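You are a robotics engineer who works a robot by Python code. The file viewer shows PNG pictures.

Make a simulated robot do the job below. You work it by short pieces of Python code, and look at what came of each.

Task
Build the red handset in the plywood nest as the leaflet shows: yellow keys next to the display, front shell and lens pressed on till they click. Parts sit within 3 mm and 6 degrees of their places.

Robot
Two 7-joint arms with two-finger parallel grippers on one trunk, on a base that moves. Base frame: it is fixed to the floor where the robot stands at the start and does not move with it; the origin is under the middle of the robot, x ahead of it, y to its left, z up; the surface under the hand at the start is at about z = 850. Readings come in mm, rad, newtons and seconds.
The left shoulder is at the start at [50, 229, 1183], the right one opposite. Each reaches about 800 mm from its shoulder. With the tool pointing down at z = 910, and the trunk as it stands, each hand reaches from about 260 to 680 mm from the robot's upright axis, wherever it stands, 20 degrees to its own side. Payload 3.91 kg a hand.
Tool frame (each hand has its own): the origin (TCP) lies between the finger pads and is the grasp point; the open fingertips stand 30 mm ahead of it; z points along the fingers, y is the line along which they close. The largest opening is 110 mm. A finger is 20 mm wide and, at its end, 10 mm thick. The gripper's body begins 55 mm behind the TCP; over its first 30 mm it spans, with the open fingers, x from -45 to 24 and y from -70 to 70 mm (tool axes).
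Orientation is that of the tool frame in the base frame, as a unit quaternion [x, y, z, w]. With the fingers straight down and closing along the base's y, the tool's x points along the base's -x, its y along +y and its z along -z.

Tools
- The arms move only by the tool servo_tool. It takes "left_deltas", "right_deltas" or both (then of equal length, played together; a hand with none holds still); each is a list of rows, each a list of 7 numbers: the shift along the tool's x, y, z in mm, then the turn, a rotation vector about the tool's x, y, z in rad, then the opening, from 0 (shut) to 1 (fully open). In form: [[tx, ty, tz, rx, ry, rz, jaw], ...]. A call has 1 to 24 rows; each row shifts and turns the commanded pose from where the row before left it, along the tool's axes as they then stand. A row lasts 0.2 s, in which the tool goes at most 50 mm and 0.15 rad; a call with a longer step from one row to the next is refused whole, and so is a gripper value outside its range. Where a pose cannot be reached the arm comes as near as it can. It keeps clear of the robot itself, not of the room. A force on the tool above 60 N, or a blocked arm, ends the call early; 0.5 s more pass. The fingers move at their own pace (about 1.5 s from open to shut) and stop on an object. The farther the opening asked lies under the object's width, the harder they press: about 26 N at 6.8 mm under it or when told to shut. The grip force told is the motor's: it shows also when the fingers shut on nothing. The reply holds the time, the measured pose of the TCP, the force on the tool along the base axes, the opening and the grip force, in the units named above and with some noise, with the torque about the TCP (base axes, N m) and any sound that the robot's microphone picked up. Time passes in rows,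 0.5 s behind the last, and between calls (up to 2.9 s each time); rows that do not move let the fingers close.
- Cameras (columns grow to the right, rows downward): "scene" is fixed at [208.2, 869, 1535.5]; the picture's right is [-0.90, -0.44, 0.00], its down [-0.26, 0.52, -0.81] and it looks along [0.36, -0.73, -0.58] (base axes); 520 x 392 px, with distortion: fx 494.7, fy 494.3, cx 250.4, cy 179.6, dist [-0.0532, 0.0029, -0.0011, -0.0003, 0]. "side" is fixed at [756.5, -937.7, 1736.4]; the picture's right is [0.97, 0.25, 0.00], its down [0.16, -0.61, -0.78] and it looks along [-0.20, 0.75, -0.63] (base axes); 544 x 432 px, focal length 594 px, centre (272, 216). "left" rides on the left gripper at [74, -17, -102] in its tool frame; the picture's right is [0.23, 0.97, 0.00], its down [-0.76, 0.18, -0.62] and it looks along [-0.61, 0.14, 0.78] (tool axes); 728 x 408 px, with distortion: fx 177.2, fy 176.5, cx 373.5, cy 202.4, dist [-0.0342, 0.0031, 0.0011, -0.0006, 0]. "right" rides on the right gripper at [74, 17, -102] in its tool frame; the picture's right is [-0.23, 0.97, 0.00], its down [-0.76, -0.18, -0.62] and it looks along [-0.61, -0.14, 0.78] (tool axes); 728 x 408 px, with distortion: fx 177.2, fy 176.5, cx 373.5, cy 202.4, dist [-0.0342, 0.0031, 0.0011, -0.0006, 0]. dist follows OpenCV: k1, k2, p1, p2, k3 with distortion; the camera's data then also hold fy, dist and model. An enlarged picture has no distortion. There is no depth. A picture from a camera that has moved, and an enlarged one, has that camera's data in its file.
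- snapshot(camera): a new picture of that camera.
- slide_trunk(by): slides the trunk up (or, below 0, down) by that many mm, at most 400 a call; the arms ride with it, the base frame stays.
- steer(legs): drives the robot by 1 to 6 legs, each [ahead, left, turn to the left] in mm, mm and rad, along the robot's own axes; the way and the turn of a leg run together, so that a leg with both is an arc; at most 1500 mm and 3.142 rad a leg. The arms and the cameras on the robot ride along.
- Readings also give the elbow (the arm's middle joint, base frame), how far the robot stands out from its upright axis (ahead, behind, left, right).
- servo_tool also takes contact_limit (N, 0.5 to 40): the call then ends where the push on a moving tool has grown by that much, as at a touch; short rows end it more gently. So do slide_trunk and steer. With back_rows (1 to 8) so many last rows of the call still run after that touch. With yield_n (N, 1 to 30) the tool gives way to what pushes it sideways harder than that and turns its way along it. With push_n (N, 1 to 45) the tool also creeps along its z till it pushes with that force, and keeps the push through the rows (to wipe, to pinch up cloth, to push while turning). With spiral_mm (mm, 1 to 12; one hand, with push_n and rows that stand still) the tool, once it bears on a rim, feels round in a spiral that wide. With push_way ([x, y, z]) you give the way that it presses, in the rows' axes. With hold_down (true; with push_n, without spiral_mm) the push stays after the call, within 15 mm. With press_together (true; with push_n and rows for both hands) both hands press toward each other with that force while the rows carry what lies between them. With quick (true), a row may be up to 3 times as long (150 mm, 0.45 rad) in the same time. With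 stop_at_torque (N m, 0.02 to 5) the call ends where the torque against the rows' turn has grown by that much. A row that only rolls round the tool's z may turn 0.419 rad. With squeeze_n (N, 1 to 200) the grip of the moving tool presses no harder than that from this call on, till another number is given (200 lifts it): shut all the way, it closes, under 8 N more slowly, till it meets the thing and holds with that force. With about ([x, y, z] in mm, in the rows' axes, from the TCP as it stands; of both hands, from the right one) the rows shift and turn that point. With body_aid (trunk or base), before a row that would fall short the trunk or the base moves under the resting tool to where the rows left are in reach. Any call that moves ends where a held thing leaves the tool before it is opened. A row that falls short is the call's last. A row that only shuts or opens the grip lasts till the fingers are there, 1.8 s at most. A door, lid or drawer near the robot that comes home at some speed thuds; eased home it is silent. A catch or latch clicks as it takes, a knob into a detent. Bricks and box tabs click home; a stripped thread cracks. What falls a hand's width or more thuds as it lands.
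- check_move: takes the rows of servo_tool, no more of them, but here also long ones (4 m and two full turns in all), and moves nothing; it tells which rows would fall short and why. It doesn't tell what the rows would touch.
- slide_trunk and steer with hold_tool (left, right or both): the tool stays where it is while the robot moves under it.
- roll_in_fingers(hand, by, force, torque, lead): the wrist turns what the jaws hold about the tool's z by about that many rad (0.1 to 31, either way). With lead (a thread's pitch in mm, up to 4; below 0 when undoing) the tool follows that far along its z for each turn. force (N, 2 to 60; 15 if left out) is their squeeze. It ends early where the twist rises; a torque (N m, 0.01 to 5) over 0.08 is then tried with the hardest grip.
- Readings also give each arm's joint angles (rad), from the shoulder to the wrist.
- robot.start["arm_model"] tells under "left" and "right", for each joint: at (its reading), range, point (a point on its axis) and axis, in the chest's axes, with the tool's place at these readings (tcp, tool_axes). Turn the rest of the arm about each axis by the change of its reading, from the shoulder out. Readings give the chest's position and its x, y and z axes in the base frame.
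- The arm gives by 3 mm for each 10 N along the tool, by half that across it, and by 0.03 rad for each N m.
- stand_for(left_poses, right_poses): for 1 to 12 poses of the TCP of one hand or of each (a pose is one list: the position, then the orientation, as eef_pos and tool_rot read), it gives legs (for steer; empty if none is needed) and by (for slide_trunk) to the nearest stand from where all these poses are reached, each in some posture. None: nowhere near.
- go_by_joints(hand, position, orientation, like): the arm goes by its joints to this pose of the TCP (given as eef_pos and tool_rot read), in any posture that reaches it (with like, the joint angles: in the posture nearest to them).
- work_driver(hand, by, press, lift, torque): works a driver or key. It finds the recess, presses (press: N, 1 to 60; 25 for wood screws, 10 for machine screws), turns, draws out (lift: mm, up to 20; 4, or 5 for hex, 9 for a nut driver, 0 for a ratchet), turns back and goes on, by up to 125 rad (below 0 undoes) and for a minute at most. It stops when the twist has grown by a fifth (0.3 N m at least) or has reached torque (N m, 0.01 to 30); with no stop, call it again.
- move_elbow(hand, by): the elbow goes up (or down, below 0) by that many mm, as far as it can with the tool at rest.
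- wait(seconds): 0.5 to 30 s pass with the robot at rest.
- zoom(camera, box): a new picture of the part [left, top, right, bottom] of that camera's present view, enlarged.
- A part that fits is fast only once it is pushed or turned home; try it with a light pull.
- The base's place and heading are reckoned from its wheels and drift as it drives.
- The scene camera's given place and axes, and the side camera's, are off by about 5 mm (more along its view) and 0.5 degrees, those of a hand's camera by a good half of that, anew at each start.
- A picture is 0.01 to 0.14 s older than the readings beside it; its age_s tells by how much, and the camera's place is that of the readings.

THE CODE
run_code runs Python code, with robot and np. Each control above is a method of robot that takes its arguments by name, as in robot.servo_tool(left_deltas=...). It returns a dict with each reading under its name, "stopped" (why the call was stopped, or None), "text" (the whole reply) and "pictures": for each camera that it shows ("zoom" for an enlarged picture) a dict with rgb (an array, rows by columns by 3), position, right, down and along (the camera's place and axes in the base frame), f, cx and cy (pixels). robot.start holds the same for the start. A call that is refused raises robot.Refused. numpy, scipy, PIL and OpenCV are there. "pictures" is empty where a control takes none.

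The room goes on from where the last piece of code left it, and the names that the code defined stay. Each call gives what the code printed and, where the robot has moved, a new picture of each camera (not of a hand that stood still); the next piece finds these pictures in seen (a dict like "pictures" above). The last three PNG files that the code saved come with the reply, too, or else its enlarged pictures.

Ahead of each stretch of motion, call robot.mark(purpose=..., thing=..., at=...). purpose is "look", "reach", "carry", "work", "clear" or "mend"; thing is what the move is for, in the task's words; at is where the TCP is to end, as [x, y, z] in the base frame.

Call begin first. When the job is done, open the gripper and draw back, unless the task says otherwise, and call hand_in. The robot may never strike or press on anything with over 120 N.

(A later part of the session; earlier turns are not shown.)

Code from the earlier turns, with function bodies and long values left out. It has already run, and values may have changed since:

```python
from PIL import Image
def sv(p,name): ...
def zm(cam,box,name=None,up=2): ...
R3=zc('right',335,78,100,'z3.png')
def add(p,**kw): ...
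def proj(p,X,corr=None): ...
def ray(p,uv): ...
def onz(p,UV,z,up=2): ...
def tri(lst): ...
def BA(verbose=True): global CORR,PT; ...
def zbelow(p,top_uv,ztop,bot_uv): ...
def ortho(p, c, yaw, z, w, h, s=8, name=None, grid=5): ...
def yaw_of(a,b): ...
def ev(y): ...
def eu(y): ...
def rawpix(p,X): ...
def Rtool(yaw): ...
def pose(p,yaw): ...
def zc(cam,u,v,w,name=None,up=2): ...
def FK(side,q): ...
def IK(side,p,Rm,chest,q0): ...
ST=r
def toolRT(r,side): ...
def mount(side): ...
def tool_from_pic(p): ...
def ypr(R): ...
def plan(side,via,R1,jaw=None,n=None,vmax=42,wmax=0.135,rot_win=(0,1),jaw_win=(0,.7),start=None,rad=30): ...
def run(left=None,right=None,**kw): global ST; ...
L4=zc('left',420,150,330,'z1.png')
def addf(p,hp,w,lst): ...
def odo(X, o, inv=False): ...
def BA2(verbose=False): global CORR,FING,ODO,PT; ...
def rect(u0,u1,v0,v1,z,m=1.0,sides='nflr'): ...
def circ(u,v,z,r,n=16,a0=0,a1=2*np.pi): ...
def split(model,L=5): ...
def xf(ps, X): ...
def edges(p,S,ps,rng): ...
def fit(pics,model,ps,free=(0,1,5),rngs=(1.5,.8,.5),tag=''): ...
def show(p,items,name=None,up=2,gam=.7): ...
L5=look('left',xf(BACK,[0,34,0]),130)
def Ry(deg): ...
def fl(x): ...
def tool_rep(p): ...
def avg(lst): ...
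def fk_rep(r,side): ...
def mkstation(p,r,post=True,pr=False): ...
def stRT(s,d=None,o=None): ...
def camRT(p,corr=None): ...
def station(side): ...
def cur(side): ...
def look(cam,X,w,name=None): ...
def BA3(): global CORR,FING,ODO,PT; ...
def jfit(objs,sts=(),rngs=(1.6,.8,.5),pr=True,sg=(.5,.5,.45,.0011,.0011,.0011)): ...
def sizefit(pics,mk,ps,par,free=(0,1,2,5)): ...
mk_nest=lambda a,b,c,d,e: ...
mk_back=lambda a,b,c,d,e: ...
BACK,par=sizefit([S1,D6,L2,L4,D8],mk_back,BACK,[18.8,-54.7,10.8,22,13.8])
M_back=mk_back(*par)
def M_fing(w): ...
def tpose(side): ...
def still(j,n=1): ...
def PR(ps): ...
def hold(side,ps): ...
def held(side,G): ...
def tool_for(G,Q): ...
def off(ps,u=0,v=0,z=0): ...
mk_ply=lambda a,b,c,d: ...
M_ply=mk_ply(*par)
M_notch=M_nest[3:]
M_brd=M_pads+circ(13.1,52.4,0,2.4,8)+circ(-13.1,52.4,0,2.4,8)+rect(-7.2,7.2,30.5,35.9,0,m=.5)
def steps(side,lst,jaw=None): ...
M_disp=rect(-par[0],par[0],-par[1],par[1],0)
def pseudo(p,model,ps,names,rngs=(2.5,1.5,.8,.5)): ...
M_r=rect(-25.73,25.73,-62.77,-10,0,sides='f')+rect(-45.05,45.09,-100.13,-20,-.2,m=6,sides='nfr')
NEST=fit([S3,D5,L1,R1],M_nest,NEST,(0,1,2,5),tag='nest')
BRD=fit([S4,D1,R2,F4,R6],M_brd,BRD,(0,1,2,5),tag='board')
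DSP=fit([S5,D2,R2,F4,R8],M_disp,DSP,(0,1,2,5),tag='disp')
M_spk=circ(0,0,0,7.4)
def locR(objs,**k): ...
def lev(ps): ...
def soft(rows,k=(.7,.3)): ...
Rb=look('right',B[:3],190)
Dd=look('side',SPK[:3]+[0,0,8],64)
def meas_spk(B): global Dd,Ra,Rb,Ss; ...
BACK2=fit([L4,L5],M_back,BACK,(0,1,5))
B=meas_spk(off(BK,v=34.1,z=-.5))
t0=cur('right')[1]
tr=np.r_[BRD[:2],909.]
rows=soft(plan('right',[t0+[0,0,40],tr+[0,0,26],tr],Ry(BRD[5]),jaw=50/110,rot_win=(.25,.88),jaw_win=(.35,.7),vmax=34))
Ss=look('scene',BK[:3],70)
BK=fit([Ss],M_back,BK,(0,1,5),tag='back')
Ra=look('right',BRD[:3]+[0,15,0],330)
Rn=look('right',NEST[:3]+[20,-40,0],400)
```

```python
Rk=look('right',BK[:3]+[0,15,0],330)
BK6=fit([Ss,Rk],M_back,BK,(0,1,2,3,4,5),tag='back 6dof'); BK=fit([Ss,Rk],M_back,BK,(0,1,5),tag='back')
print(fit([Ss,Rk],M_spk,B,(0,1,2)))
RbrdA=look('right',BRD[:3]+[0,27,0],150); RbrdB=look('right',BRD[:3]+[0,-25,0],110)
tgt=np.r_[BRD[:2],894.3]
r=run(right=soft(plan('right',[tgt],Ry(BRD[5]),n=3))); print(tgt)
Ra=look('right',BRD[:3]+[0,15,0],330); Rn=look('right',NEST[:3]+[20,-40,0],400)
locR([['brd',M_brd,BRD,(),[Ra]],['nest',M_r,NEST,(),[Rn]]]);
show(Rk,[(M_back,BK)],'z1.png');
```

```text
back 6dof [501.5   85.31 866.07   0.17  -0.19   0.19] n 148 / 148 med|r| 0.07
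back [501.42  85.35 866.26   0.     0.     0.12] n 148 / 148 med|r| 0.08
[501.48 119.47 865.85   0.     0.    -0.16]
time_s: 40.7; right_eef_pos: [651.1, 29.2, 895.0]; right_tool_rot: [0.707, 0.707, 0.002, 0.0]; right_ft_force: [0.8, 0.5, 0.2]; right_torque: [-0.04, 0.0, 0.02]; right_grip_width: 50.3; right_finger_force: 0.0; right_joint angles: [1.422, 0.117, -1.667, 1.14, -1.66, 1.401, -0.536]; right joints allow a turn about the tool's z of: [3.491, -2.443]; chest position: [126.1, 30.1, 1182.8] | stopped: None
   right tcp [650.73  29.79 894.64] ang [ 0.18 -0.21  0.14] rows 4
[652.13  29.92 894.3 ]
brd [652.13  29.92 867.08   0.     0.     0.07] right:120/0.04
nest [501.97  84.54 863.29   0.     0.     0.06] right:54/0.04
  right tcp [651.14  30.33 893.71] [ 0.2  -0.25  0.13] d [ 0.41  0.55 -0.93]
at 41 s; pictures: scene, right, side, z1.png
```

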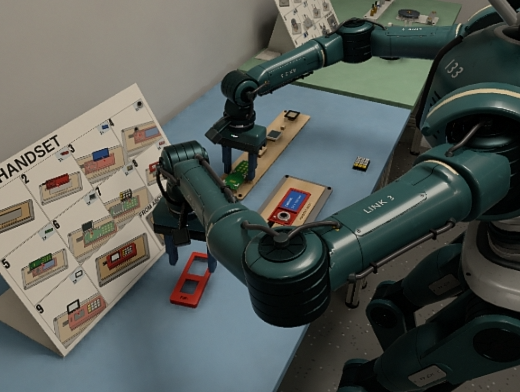

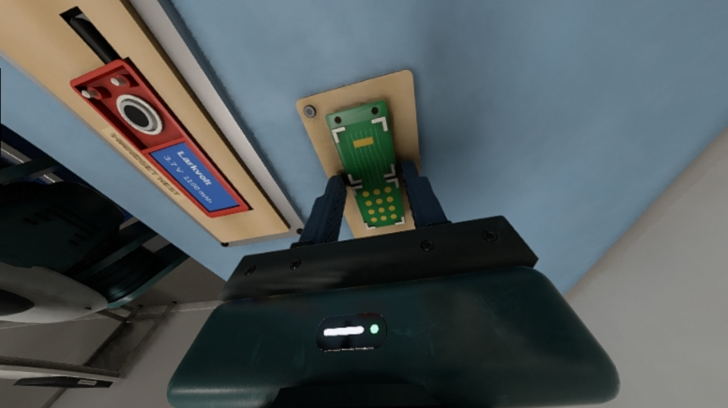

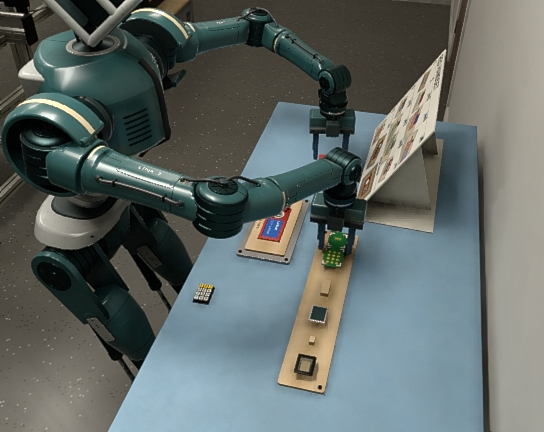

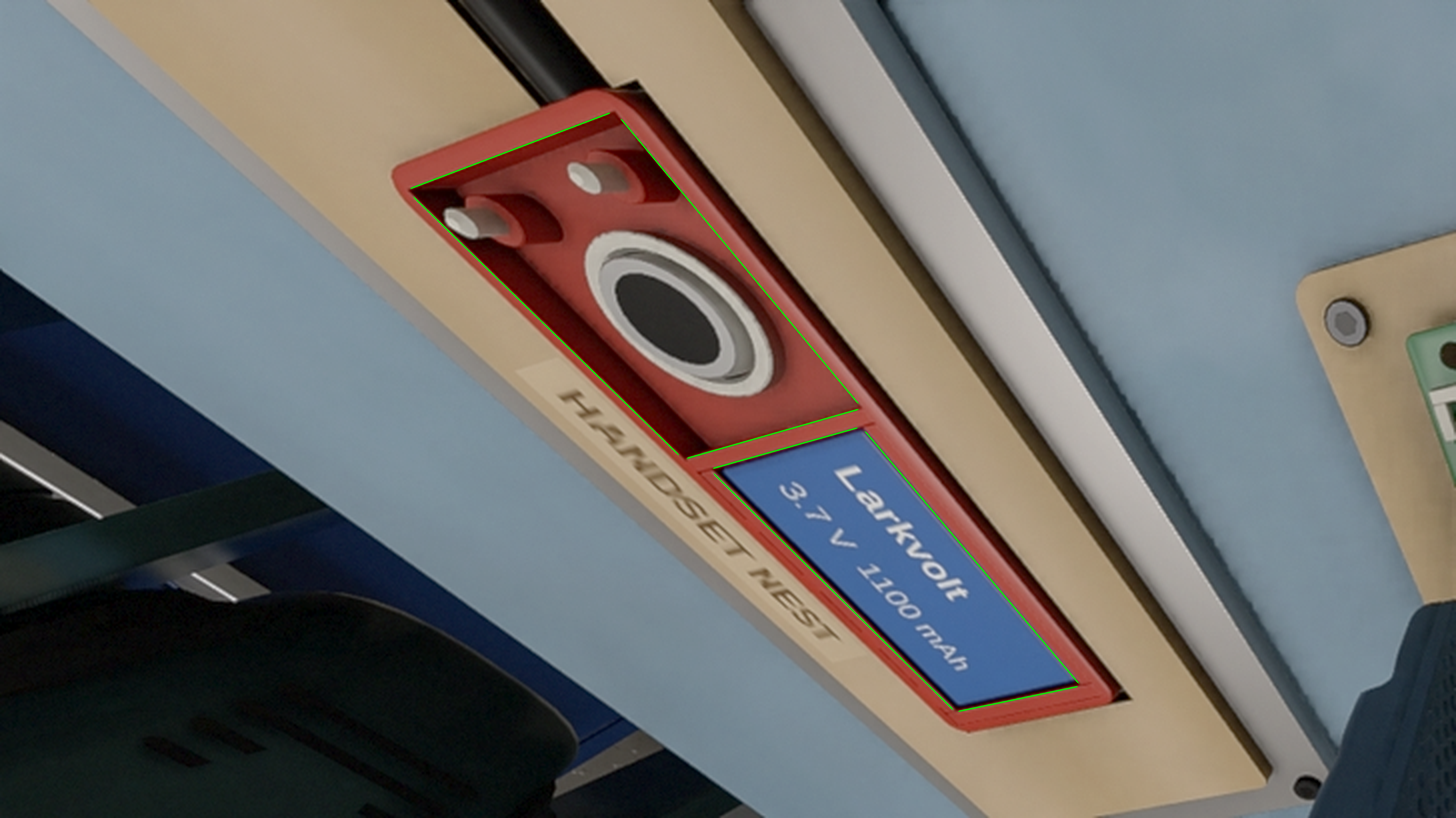

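```python
r=run(right=steps('right',[(.6,0,.6,0)],jaw=46.5/110)+still(0,2),squeeze_n=12)
Ra=look('right',BRD[:3]+[0,15,0],330); Rn=look('right',NEST[:3]+[20,-40,0],400); Dd=look('side',BRD[:3],64); Ss=look('scene',BRD[:3],64)
B,_,_=locR([['brd',M_brd,BRD,(0,1,2,3,4,5),[Ra,Dd,Ss]],['nest',M_ply,NEST,(),[Rn]],['back',M_back,BK,(),[Rn]]]);
G=hold('right',lev(B)); print(G[1])
a=np.vstack([ortho(RbrdA,BRD[:3]+[0,27,0],0,BRD[2]+z,70,48,s=12,grid=2) for z in(0,3)]); Image.fromarray(a).save('z1.png')
```

```text
time_s: 42.0; right_eef_pos: [650.8, 28.8, 894.2]; right_tool_rot: [0.707, 0.707, 0.002, 0.0]; right_ft_force: [0.2, -0.6, -1.2]; right_mean force: [-0.18, -0.11, -0.47]; right_torque: [-0.01, 0.0, 0.0]; right_grip_width: 41.3; right_finger_force: 12.5; right_joint angles: [1.422, 0.113, -1.667, 1.133, -1.66, 1.401, -0.539]; right joints allow a turn about the tool's z of: [3.491, -2.443]; chest position: [126.1, 30.0, 1182.8] | stopped: None
   right tcp [651.19  30.88 894.47] ang [ 0.22 -0.19  0.16] rows 3
brd [652.16  29.81 867.09  -0.01  -0.04   0.03] right:120/0.04 side:118/0.04 scene:80/0.04
nest [501.97  84.54 863.29   0.     0.     0.06] right:76/0.03
back [501.42  85.35 866.26   0.     0.     0.12] right:66/0.13
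  right tcp [652.02  30.64 893.82] [ 0.28 -0.28  0.13] d [ 0.83 -0.24 -0.65]
[-0.97  0.01 26.73]
at 42 s; pictures: scene, right, side, z1.png
```

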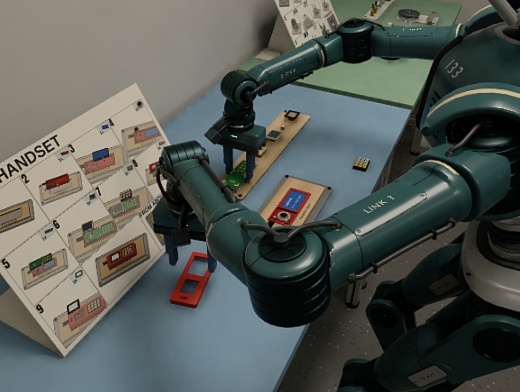

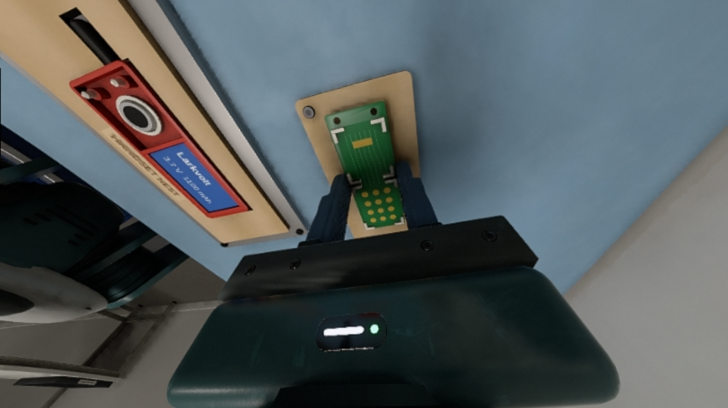

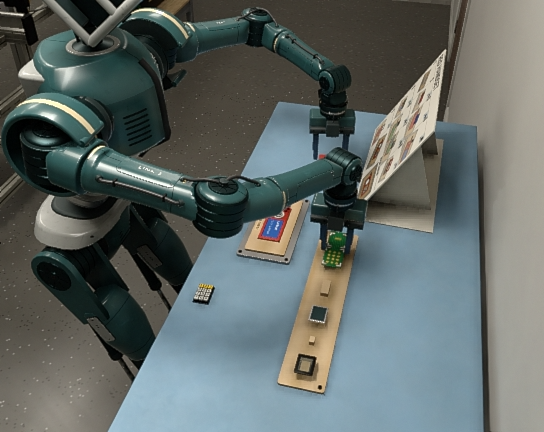

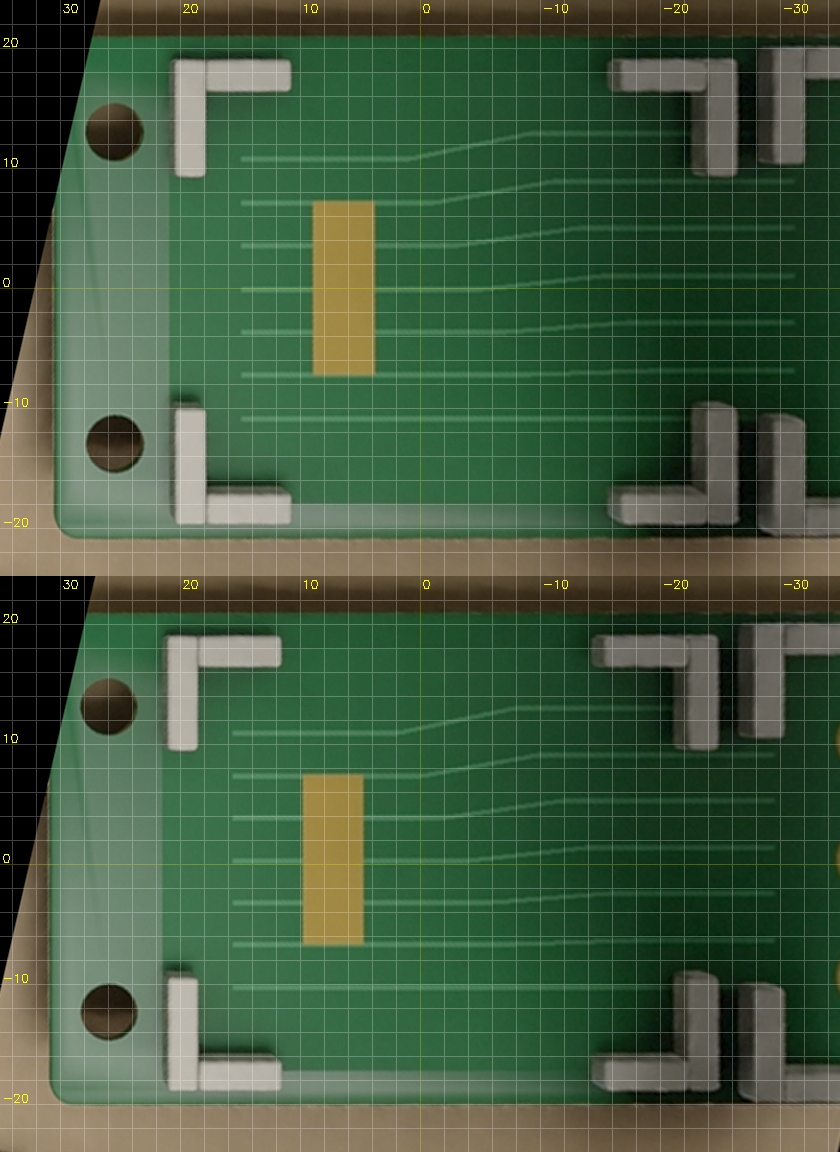

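```python
Q=off(BK,v=0.05,z=10)
Rt,tt=tool_for(G,Q); t0=cur('right')[1]
robot.mark(purpose='carry',thing='circuit board',at=fl(tt-[0,0,6]))
r=run(right=soft(plan('right',[t0+[0,0,34],tt+[.5,0,26],tt+[.5,0,0]],Rt,vmax=30,rot_win=(.15,.85)))); print(tt)
M_pins=circ(13,52.5,4.6,2,8)+circ(-13,52.5,4.6,2,8)
def meas_brd(B):
    global Ra,Rb,Dd,Ss
    Ra=look('right',BK[:3]+[0,35,0],440); Rb=look('right',B[:3]+[0,48,0],130); Rc=look('right',B[:3]+[0,-28,0],110); Dd=look('side',B[:3],64); Ss=look('scene',B[:3],64)
    B,_=locR([['brd',M_brd,B,(0,1,2,3,4,5),[Rb,Rc,Dd,Ss]],['nest',M_ply+M_notch[1:],NEST,(),[Ra]]]);
    print(B-Q,hold('right',B)[1],'holes-pins',xf(B,[0,52.45,0])-xf(BK,[0,52.5,0]),'tail',xf(B,[0,-52,0])-xf(BK,[0,-52,0])); return B
B=meas_brd(held('right',G))
show(Rb,[(M_brd,B),(M_pins,BK)],'z1.png');show(Dd,[(M_brd,B)],'z2.png',up=1);show(Ss,[(M_brd,B),(M_pins,BK)],'z3.png',up=1);
```

```text
time_s: 44.6; right_eef_pos: [501.1, 85.3, 904.2]; right_tool_rot: [0.707, 0.707, 0.002, 0.0]; right_ft_force: [-0.3, -0.8, -0.4]; right_torque: [0.0, 0.02, 0.02]; right_grip_width: 41.3; right_finger_force: 12.7; right_joint angles: [1.429, 0.106, -1.703, 1.663, -1.73, 1.435, 0.003]; right joints allow a turn about the tool's z of: [3.316, -2.967]; chest position: [126.1, 30.0, 1182.8] | stopped: None
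   right tcp [501.36  86.11 904.12] ang [ 0.21 -0.18  0.14] rows 11
[501.29  86.24 903.  ]
brd [502.09  85.16 876.57  -0.03  -0.01   0.06] right:24/0.09 right:96/0.03 side:110/0.04 scene:100/0.04
nest [501.97  84.54 863.29   0.     0.     0.06] right:85/0.04
  right tcp [502.01  85.96 903.44] [ 0.23 -0.19  0.15] d [ 0.64 -0.15 -0.68]
[ 0.66 -0.24  0.31 -0.03 -0.01 -0.07] [-0.91 -0.01 26.87] holes-pins [ 0.72 -0.24 10.28] tail [ 0.6  -0.19 10.33]
at 45 s; pictures: scene, right, side, z1.png, z2.png, z3.png
```

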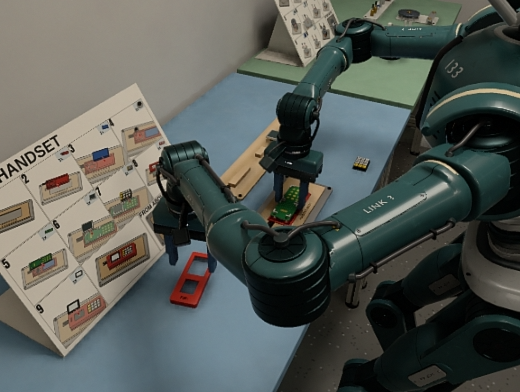

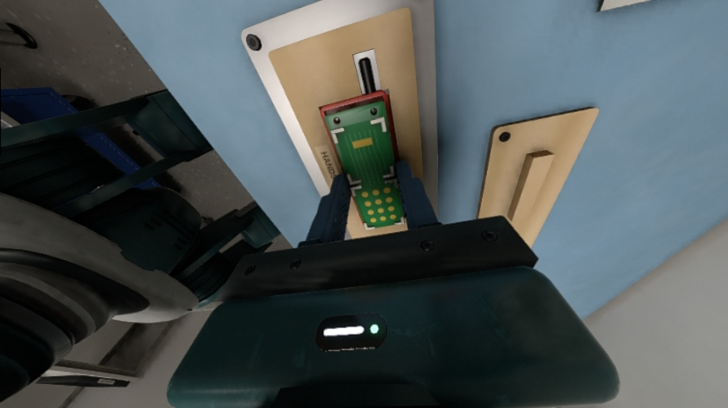

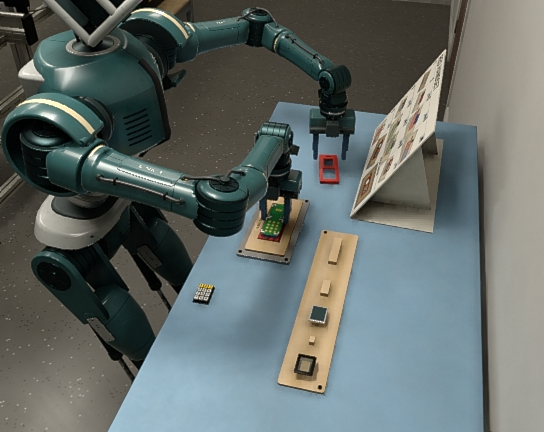

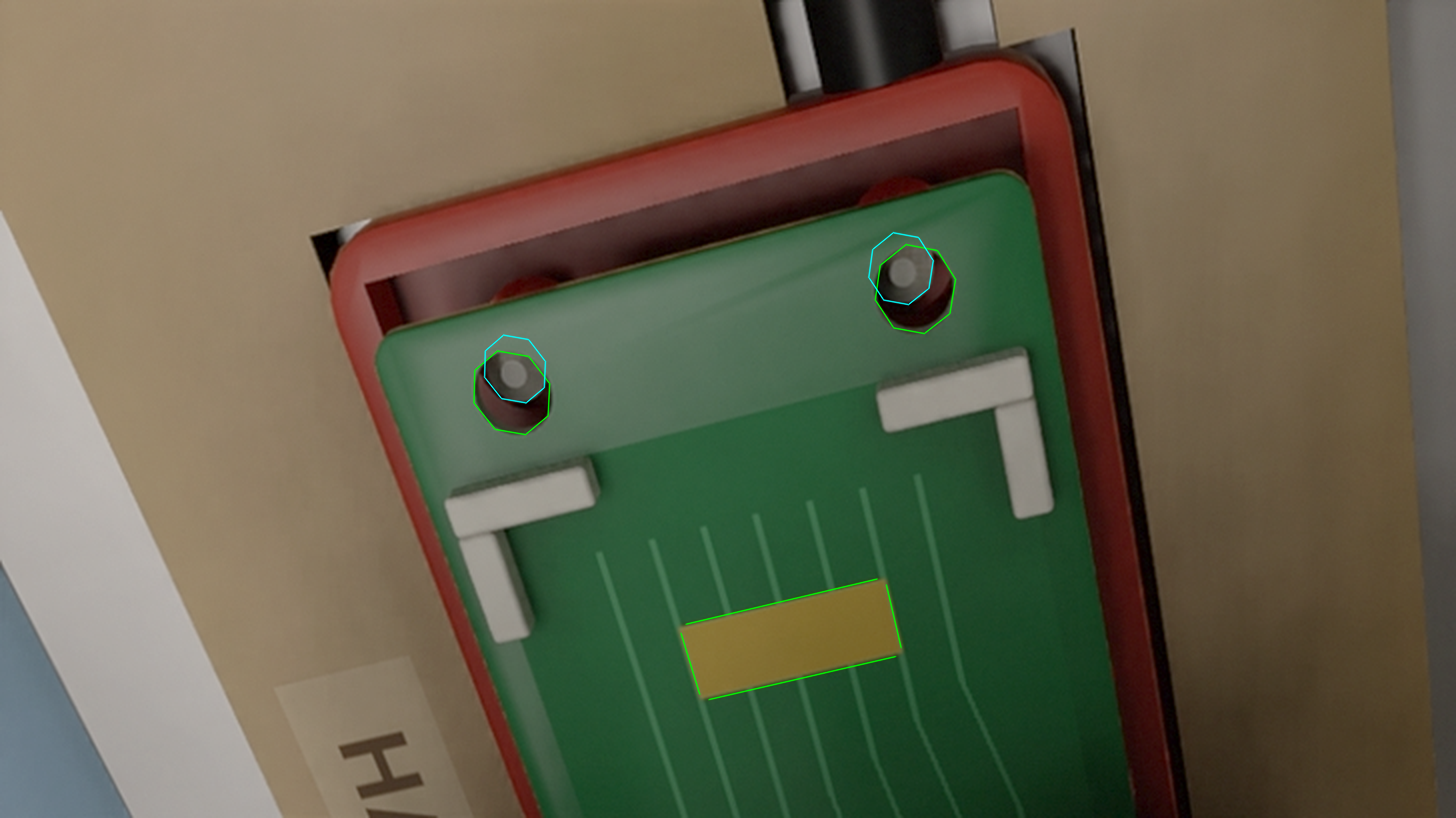

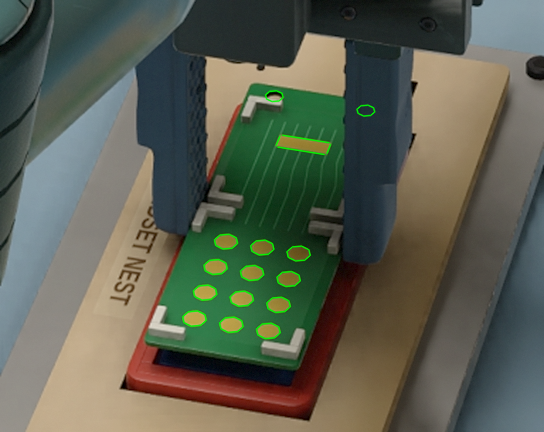

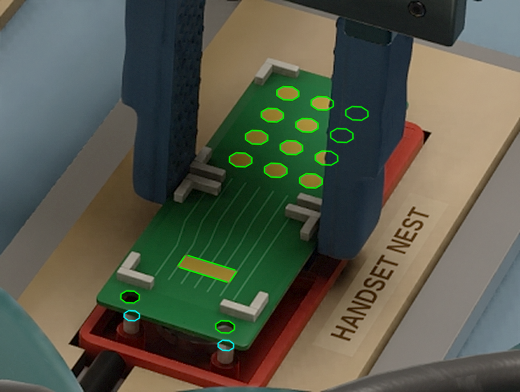

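```python
r=run(right=steps('right',[(-.5,.12,-1.,0),(-.3,.1,-1.1,0),(0,0,-1.1,0)]),contact_limit=3)
B=meas_brd(held('right',G))
show(Rb,[(M_brd,B),(M_pins,BK)],'z1.png',up=1);
```

```text
time_s: 45.6; right_eef_pos: [501.9, 84.7, 901.7]; right_tool_rot: [0.707, 0.707, 0.002, 0.0]; right_ft_force: [0.6, 0.0, 0.4]; right_torque: [-0.04, 0.02, -0.01]; right_grip_width: 41.3; right_finger_force: 12.5; right_joint angles: [1.424, 0.106, -1.707, 1.66, -1.735, 1.431, 0.002]; right joints allow a turn about the tool's z of: [3.316, -2.967]; chest position: [126.1, 30.0, 1182.8] | stopped: None
   right tcp [501.05  85.61 901.25] ang [ 0.17 -0.18  0.14] rows 3
brd [501.95  84.87 873.86  -0.08   0.     0.05] right:24/0.11 right:96/0.03 side:110/0.05 scene:101/0.05
nest [501.97  84.54 863.29   0.     0.     0.06] right:82/0.04
  right tcp [501.87  85.76 900.78] [ 0.22 -0.21  0.11] d [ 0.82  0.15 -0.48]
[ 0.53 -0.53 -2.4  -0.08  0.   -0.07] [-0.99 -0.02 26.91] holes-pins [ 0.59 -0.53  7.53] tail [ 0.46 -0.48  7.67]
at 46 s; pictures: scene, side, z1.png
```

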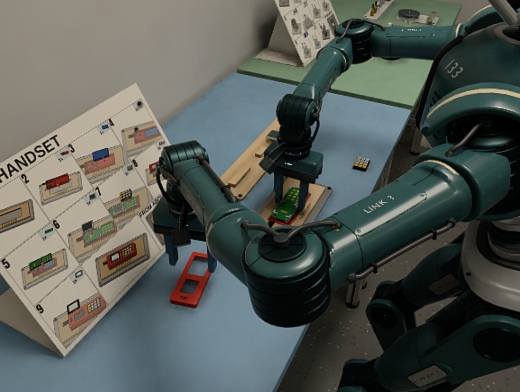

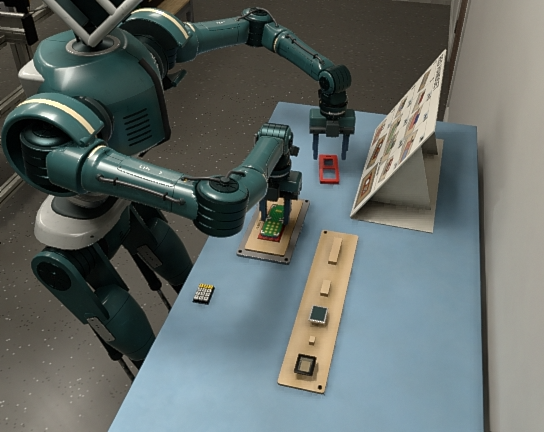

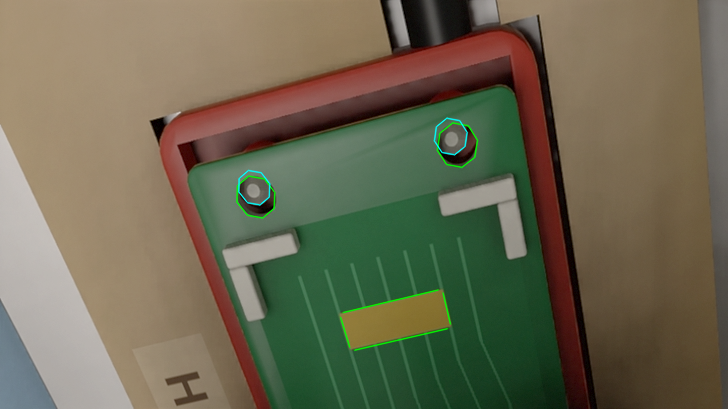

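```python
r=run(right=steps('right',[(-.2,.3,-.6,0),(0,0,-.7,0),(0,0,-.8,0),(0,0,-.8,0),(0,0,-.8,0)]),contact_limit=3)
B=meas_brd(held('right',G))
show(Rb,[],'z1.png');show(Dd,[],'z2.png',up=1);show(Ss,[],'z3.png');
```

```text
time_s: 46.9; right_eef_pos: [501.8, 86.7, 896.4]; right_tool_rot: [0.707, 0.707, 0.002, 0.0]; right_ft_force: [1.1, -0.5, -0.1]; right_torque: [0.04, 0.03, 0.0]; right_grip_width: 41.3; right_finger_force: 12.5; right_joint angles: [1.419, 0.103, -1.71, 1.656, -1.74, 1.426, 0.002]; right joints allow a turn about the tool's z of: [3.316, -2.967]; chest position: [126.1, 30.0, 1182.8] | stopped: None
   right tcp [501.31  87.1  897.23] ang [ 0.21 -0.22  0.15] rows 5
brd [501.55  85.78 870.85   0.    -0.02  -0.  ] right:24/0.12 right:96/0.02 side:112/0.04 scene:101/0.04
nest [501.97  84.54 863.29   0.     0.     0.06] right:78/0.03
  right tcp [501.45  86.5  897.58] [ 0.22 -0.24  0.12] d [ 0.14 -0.6   0.35]
[ 0.13  0.38 -5.41  0.   -0.02 -0.12] [-0.82 -0.01 26.72] holes-pins [0.24 0.38 4.6 ] tail [0.02 0.43 4.59]
at 47 s; pictures: scene, right, side, z1.png, z2.png, z3.png
```

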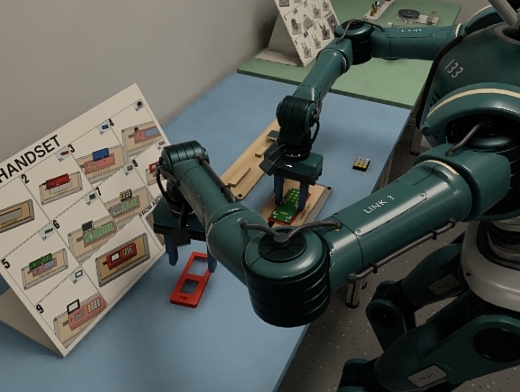

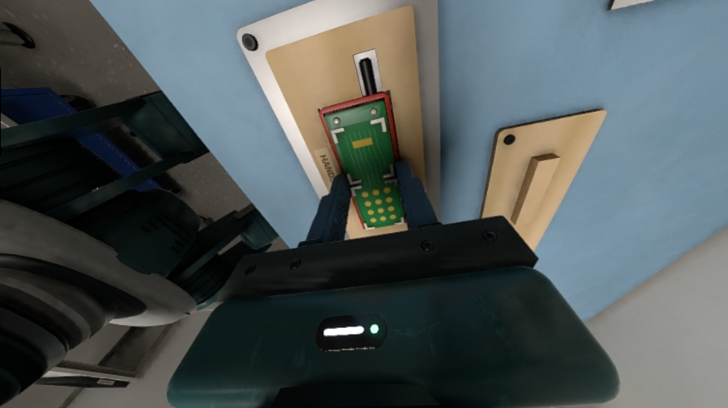

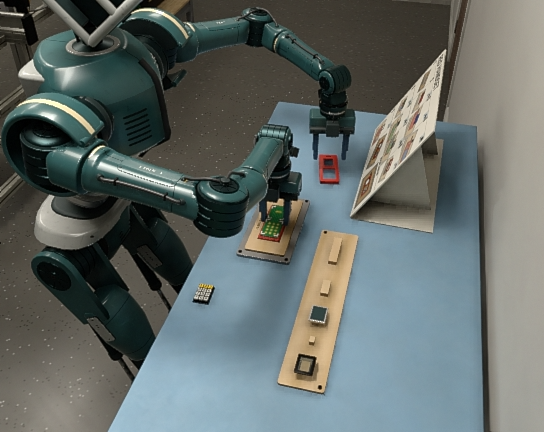

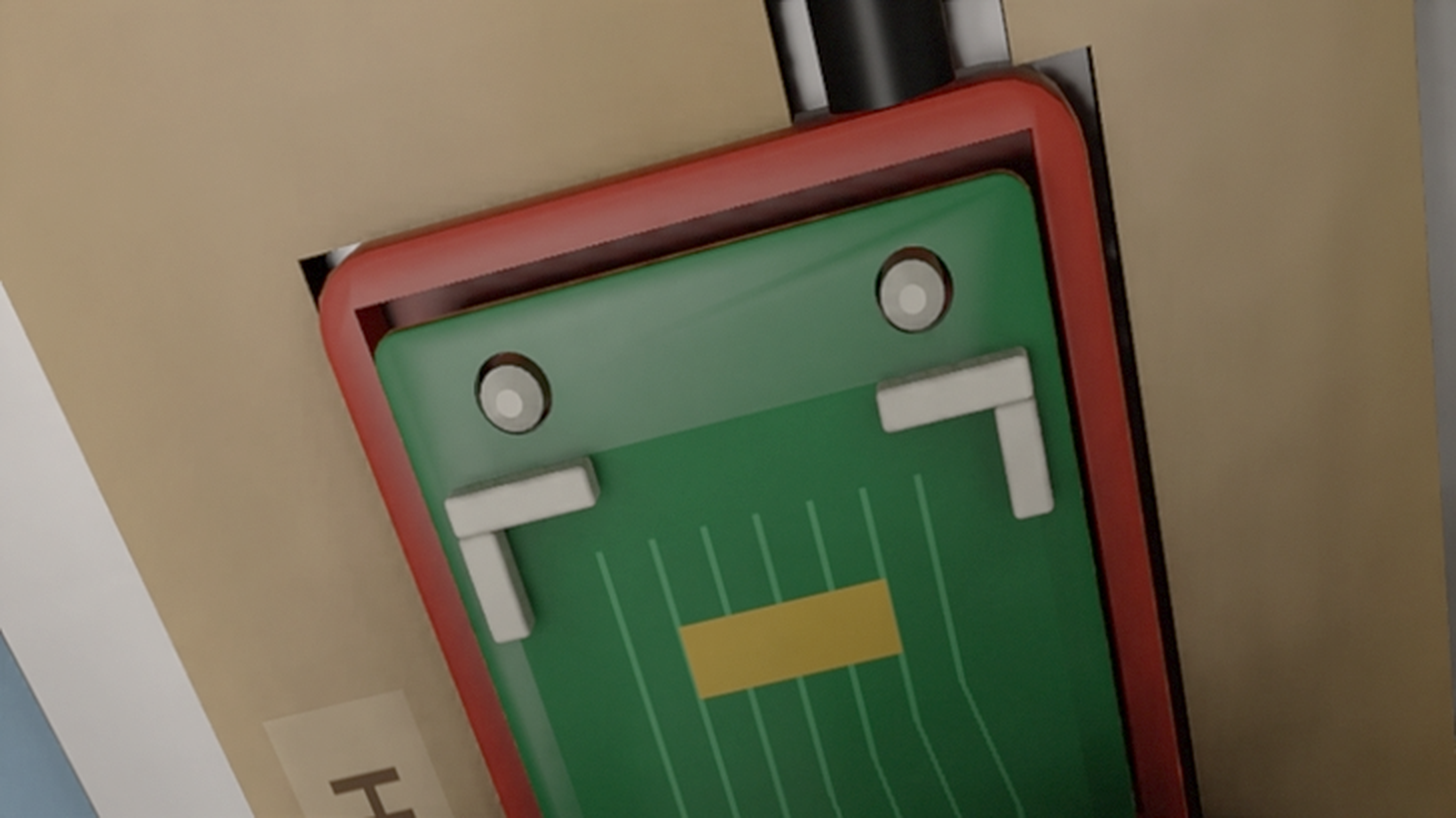

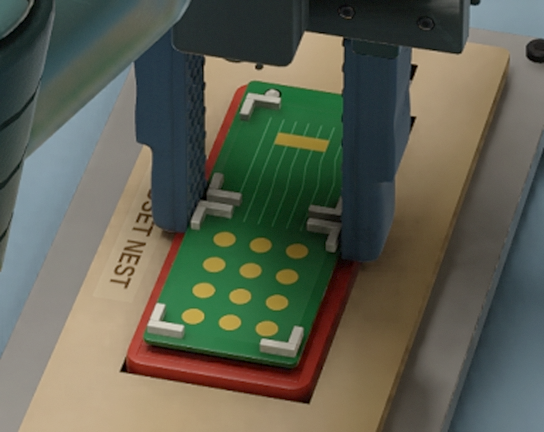

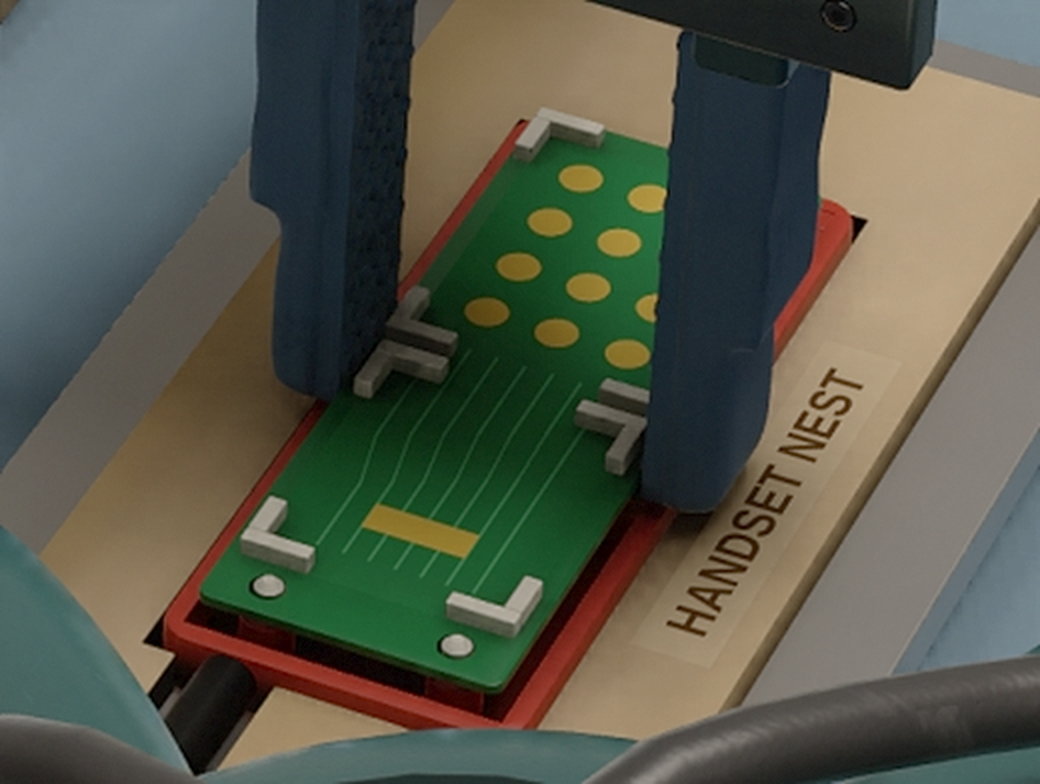

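```python
keep=cur('right')
robot.mark(purpose='clear',thing='circuit board',at=fl(keep[1]+[0,0,35]))
r=run(right=steps('right',[(0,-.15,-.5,0)])+still(47.5/110))
Q=off(BK,z=1.6); B=meas_brd(np.r_[B[:2],BK[2]+1.6,0,0,B[5]])
show(Ss,[],'z3.png')
if abs(B[2]-Q[2])<0.6:
    t0=cur('right')[1]; tr=np.r_[DSP[:2],911.]
    rows=soft(plan('right',[t0+[0,0,40],tr+[0,0,26],tr],Ry(DSP[5]),jaw=40/110,rot_win=(.25,.88),jaw_win=(.35,.55),vmax=38))
    robot.mark(purpose='reach',thing='display',at=fl(np.r_[DSP[:2],897.6]))
    r=run(right=rows); print(tr)
```

```text
time_s: 47.6; right_eef_pos: [501.6, 86.1, 897.6]; right_tool_rot: [0.707, 0.707, 0.002, 0.0]; right_ft_force: [0.1, 0.6, 1.5]; right_torque: [-0.04, 0.02, 0.0]; right_grip_width: 47.0; right_finger_force: 0.1; right_joint angles: [1.419, 0.103, -1.712, 1.655, -1.74, 1.426, 0.002]; right joints allow a turn about the tool's z of: [3.316, -2.967]; chest position: [126.0, 30.0, 1182.8] | stopped: None
   right tcp [501.34  86.68 897.26] ang [ 0.17 -0.22  0.13] rows 2
brd [502.16  85.72 868.02  -0.07  -0.06   0.2 ] right:24/0.10 right:96/0.03 side:109/0.05 scene:109/0.04
nest [501.97  84.54 863.29   0.     0.     0.06] right:74/0.03
  right tcp [501.7   86.45 897.01] [ 0.2  -0.23  0.13] d [ 0.36 -0.24 -0.25]
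[ 0.73  0.37  0.16 -0.07 -0.06  0.08] [-0.83  0.34 28.98] holes-pins [0.66 0.32 1.7 ] tail [0.81 0.37 1.83]
time_s: 50.8; right_eef_pos: [652.9, -169.1, 910.7]; right_tool_rot: [0.707, 0.707, -0.001, -0.002]; right_ft_force: [-0.3, -0.4, -0.7]; right_torque: [-0.01, 0.02, -0.02]; right_grip_width: 40.1; right_finger_force: 0.1; right_joint angles: [1.459, 0.642, -1.665, 1.442, -1.635, 1.401, -0.764]; right joints allow a turn about the tool's z of: [3.665, -2.094]; chest position: [126.7, 30.0, 1183.6] | stopped: None
   right tcp [ 652.06 -167.65  910.94] ang [0.08 0.23 0.13] rows 14
[ 652.33 -167.42  911.  ]
at 51 s; pictures: scene, right, side, z3.png
```

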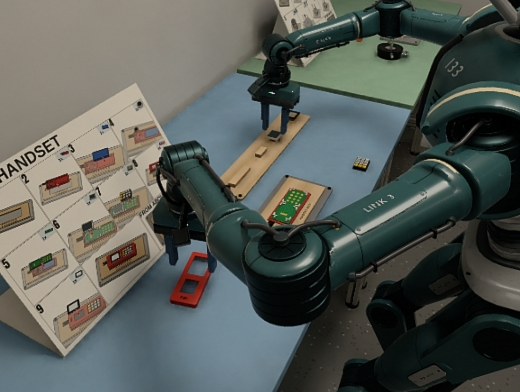

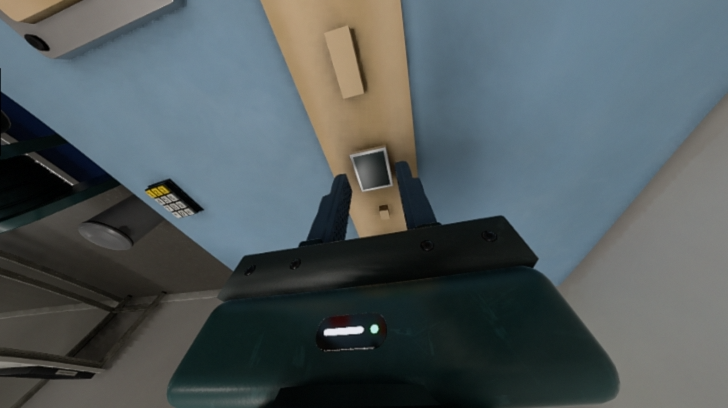

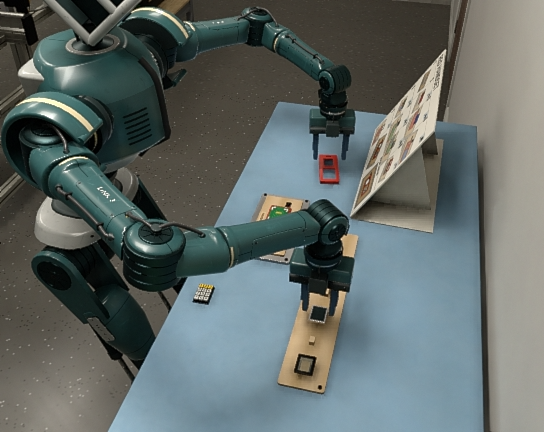

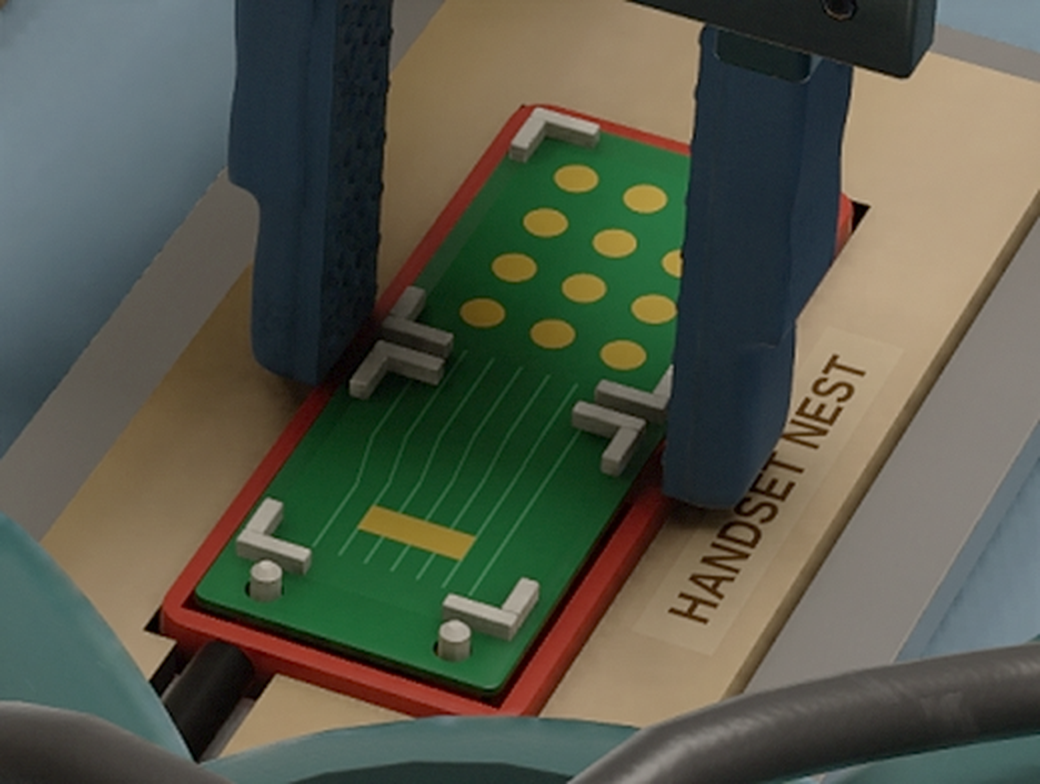

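```python
BD=lev(B)
_mk=mkstation
def mkstation(p,r,post=True,pr=False):
    s=_mk(p,r,post,pr)
    s['t']=s['t']+(np.array([.65,-.15,-.5]) if s['side']=='right' else np.array([.15,-.4,-.35]))
    return s
s=station('right'); s['t']=s['t']+[.65,-.15,-.5]
Ss=look('scene',BK[:3],64); BD=fit([Ss],M_brd,BD,(0,1,5),tag='board')
M_keys=[s for i in(-1,0,1) for j in(-1.5,-.5,.5,1.5) for s in rect(10.03*i-4.05,10.03*i+4.05,11.02*j-4.5,11.02*j+4.5,-.2,m=1.2)]
ck=np.mean([PT[k] for k in('k1','k3','k10','k12')],0)
KEY=fit([R3],M_keys,np.r_[ck,0,0,2.4],(0,1,5),tag='key')
Ra=look('right',DSP[:3],170)
locR([['disp',M_disp,DSP,(),[Ra]]]);
tgt=np.r_[DSP[:2],DSP[2]+30-2.4]
r=run(right=soft(plan('right',[tgt],Ry(DSP[5]),n=3))); print(tgt)
Ra=look('right',DSP[:3],170); Dd=look('side',DSP[:3]+[0,0,5],64)
locR([['disp',M_disp,DSP,(),[Ra]]]);
show(Dd,[(M_disp,DSP),(M_fing(ST['right_grip_width']),tpose('right'))],'z1.png');
```

```text
board [502.1   85.62 868.02   0.     0.     0.21] n 119 / 120 med|r| 0.05
key [ 413.66 -158.9   859.59    0.      0.      2.5 ] n 48 / 48 med|r| 0.08
disp [ 652.33 -167.42  870.45    0.      0.      0.05] right:24/0.01
  right tcp [ 652.22 -167.89  910.48] [0.08 0.24 0.13] d [-0.49 -0.08  0.03]
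time_s: 51.8; right_eef_pos: [651.6, -168.0, 898.0]; right_tool_rot: [0.711, 0.704, -0.001, 0.002]; right_ft_force: [-0.9, -0.3, -0.2]; right_torque: [0.03, 0.01, -0.01]; right_grip_width: 40.1; right_finger_force: 0.0; right_joint angles: [1.438, 0.634, -1.676, 1.433, -1.656, 1.379, -0.75]; right joints allow a turn about the tool's z of: [3.665, -2.094]; chest position: [126.7, 29.9, 1183.6] | stopped: None
   right tcp [ 652.16 -167.5   897.14] ang [-0.32  0.01 -0.42] rows 4
[ 652.33 -167.42  898.05]
disp [ 652.33 -167.42  870.45    0.      0.      0.05] right:24/0.01
  right tcp [ 652.   -167.68  897.27] [-0.32  0.01 -0.42] d [-0.16 -0.18  0.13]
at 52 s; pictures: scene, right, side, z1.png
```

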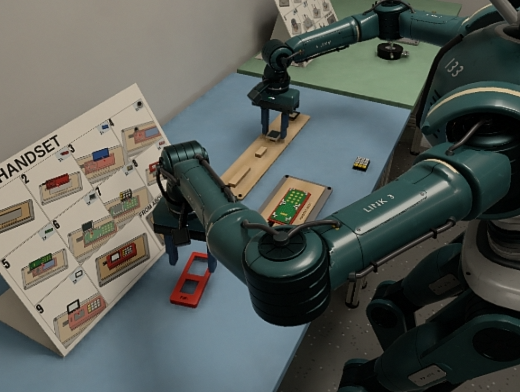

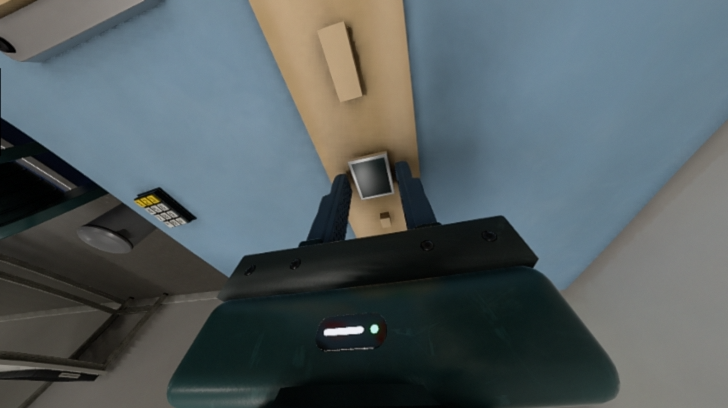

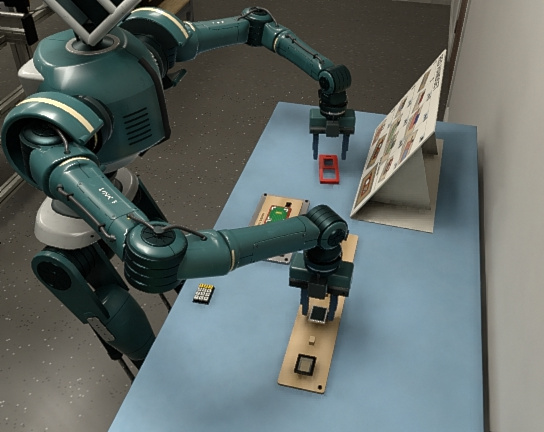

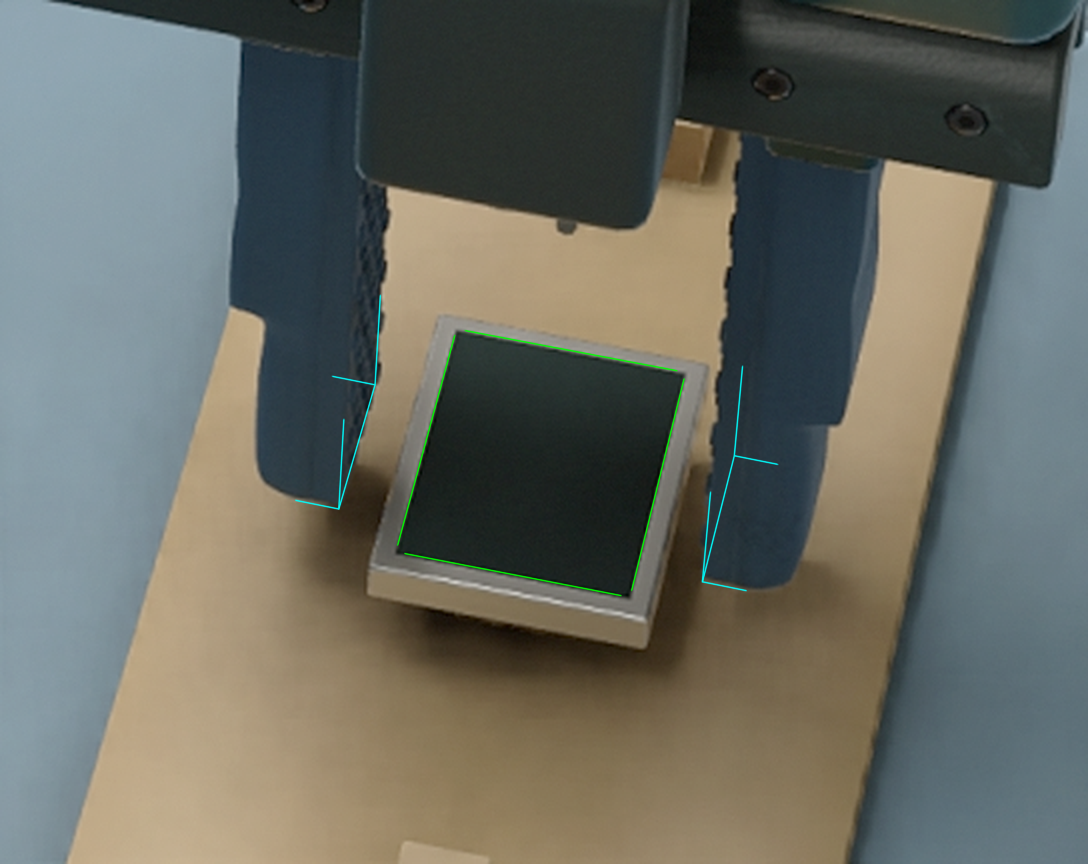

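```python
r=run(right=still(0,2),squeeze_n=12)
Ra=look('right',DSP[:3],170); Dd=look('side',DSP[:3]+[0,0,5],64); Ss=look('scene',DSP[:3],50)
B,=locR([['disp',M_disp,DSP,(0,1,5),[Ra,Dd,Ss]]]);
G=hold('right',B); print(G[1])
assert 30<ST['right_grip_width']<33
Q=off(BD,v=25.0,z=5.0)
Rt,tt=tool_for(G,off(Q,z=6)); t0=cur('right')[1]
robot.mark(purpose='carry',thing='display',at=fl(tt-[0,0,6]))
r=run(right=soft(plan('right',[t0+[0,0,36],tt+[0,0,28],tt],Rt,vmax=36,rot_win=(.15,.85)))); print(tt)
M_holes=M_brd[96:112]
def meas(B,M,wz=150):
    global Ra,Rb,Dd,Ss
    Ra=look('right',cur('right')[1]*[1,1,0]+[0,35,866],440); Rb=look('right',B[:3]+[0,5,0],wz); Dd=look('side',B[:3],56); Ss=look('scene',B[:3],56)
    B,_=locR([['part',M,B,(0,1,2,3,4,5),[Rb,Dd,Ss]],['nest',M_ply+M_notch[1:],NEST,(),[Ra]]]);
    print('off',B-Q,'in hand',hold('right',B)[1]); return B
B=meas(held('right',G),M_disp)
M_dseat=rect(-16.5,16.5,4.55,45.5,3,m=0)
show(Rb,[(M_disp,B),(M_dseat+M_holes,BD)],'z1.png');show(Dd,[(M_disp,B),(M_dseat,BD)],'z2.png',up=1);show(Ss,[(M_disp,B),(M_dseat,BD)],'z3.png',up=1);
```

```text
time_s: 53.0; right_eef_pos: [651.6, -167.9, 898.0]; right_tool_rot: [0.711, 0.704, -0.001, 0.002]; right_ft_force: [-0.4, 0.6, -0.4]; right_mean force: [-0.18, -0.01, 0.2]; right_torque: [-0.02, -0.01, -0.03]; right_grip_width: 31.1; right_finger_force: 12.5; right_joint angles: [1.438, 0.634, -1.676, 1.433, -1.656, 1.379, -0.75]; right joints allow a turn about the tool's z of: [3.665, -2.094]; chest position: [126.7, 29.9, 1183.6] | stopped: None
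   right tcp [ 652.17 -167.44  897.11] ang [-0.32  0.01 -0.41] rows 2
disp [ 652.01 -167.47  870.45    0.      0.     -0.38] right:24/0.01 side:24/0.04 scene:19/0.08
  right tcp [ 651.98 -167.74  897.28] [-0.32  0.01 -0.41] d [-0.19 -0.3   0.17]
[ 0.43  0.04 26.82]
time_s: 56.5; right_eef_pos: [499.7, 110.2, 906.1]; right_tool_rot: [0.704, 0.71, -0.001, -0.001]; right_ft_force: [0.1, 0.3, 0.0]; right_torque: [-0.01, -0.02, 0.0]; right_grip_width: 31.1; right_finger_force: 12.7; right_joint angles: [1.44, 0.026, -1.698, 1.593, -1.703, 1.445, 0.002]; right joints allow a turn about the tool's z of: [3.142, -2.967]; chest position: [126.4, 30.1, 1180.6] | stopped: None
   right tcp [499.69 110.7  906.55] ang [0.   0.17 0.57] rows 16
[501.98 110.34 905.85]
part [498.86 110.81 879.83   0.32   0.2    0.61] right:24/0.03 side:21/0.06 scene:20/0.03
nest [501.97  84.54 863.29   0.     0.     0.06] right:91/0.05
  right tcp [498.97 110.6  906.99] [0.02 0.17 0.58] d [-0.72 -0.11  0.43]
off [-3.16  0.19  6.8   0.32  0.2   0.4 ] in hand [ 0.21 -0.03 27.16]
at 57 s; pictures: scene, right, side, z1.png, z2.png, z3.png
```

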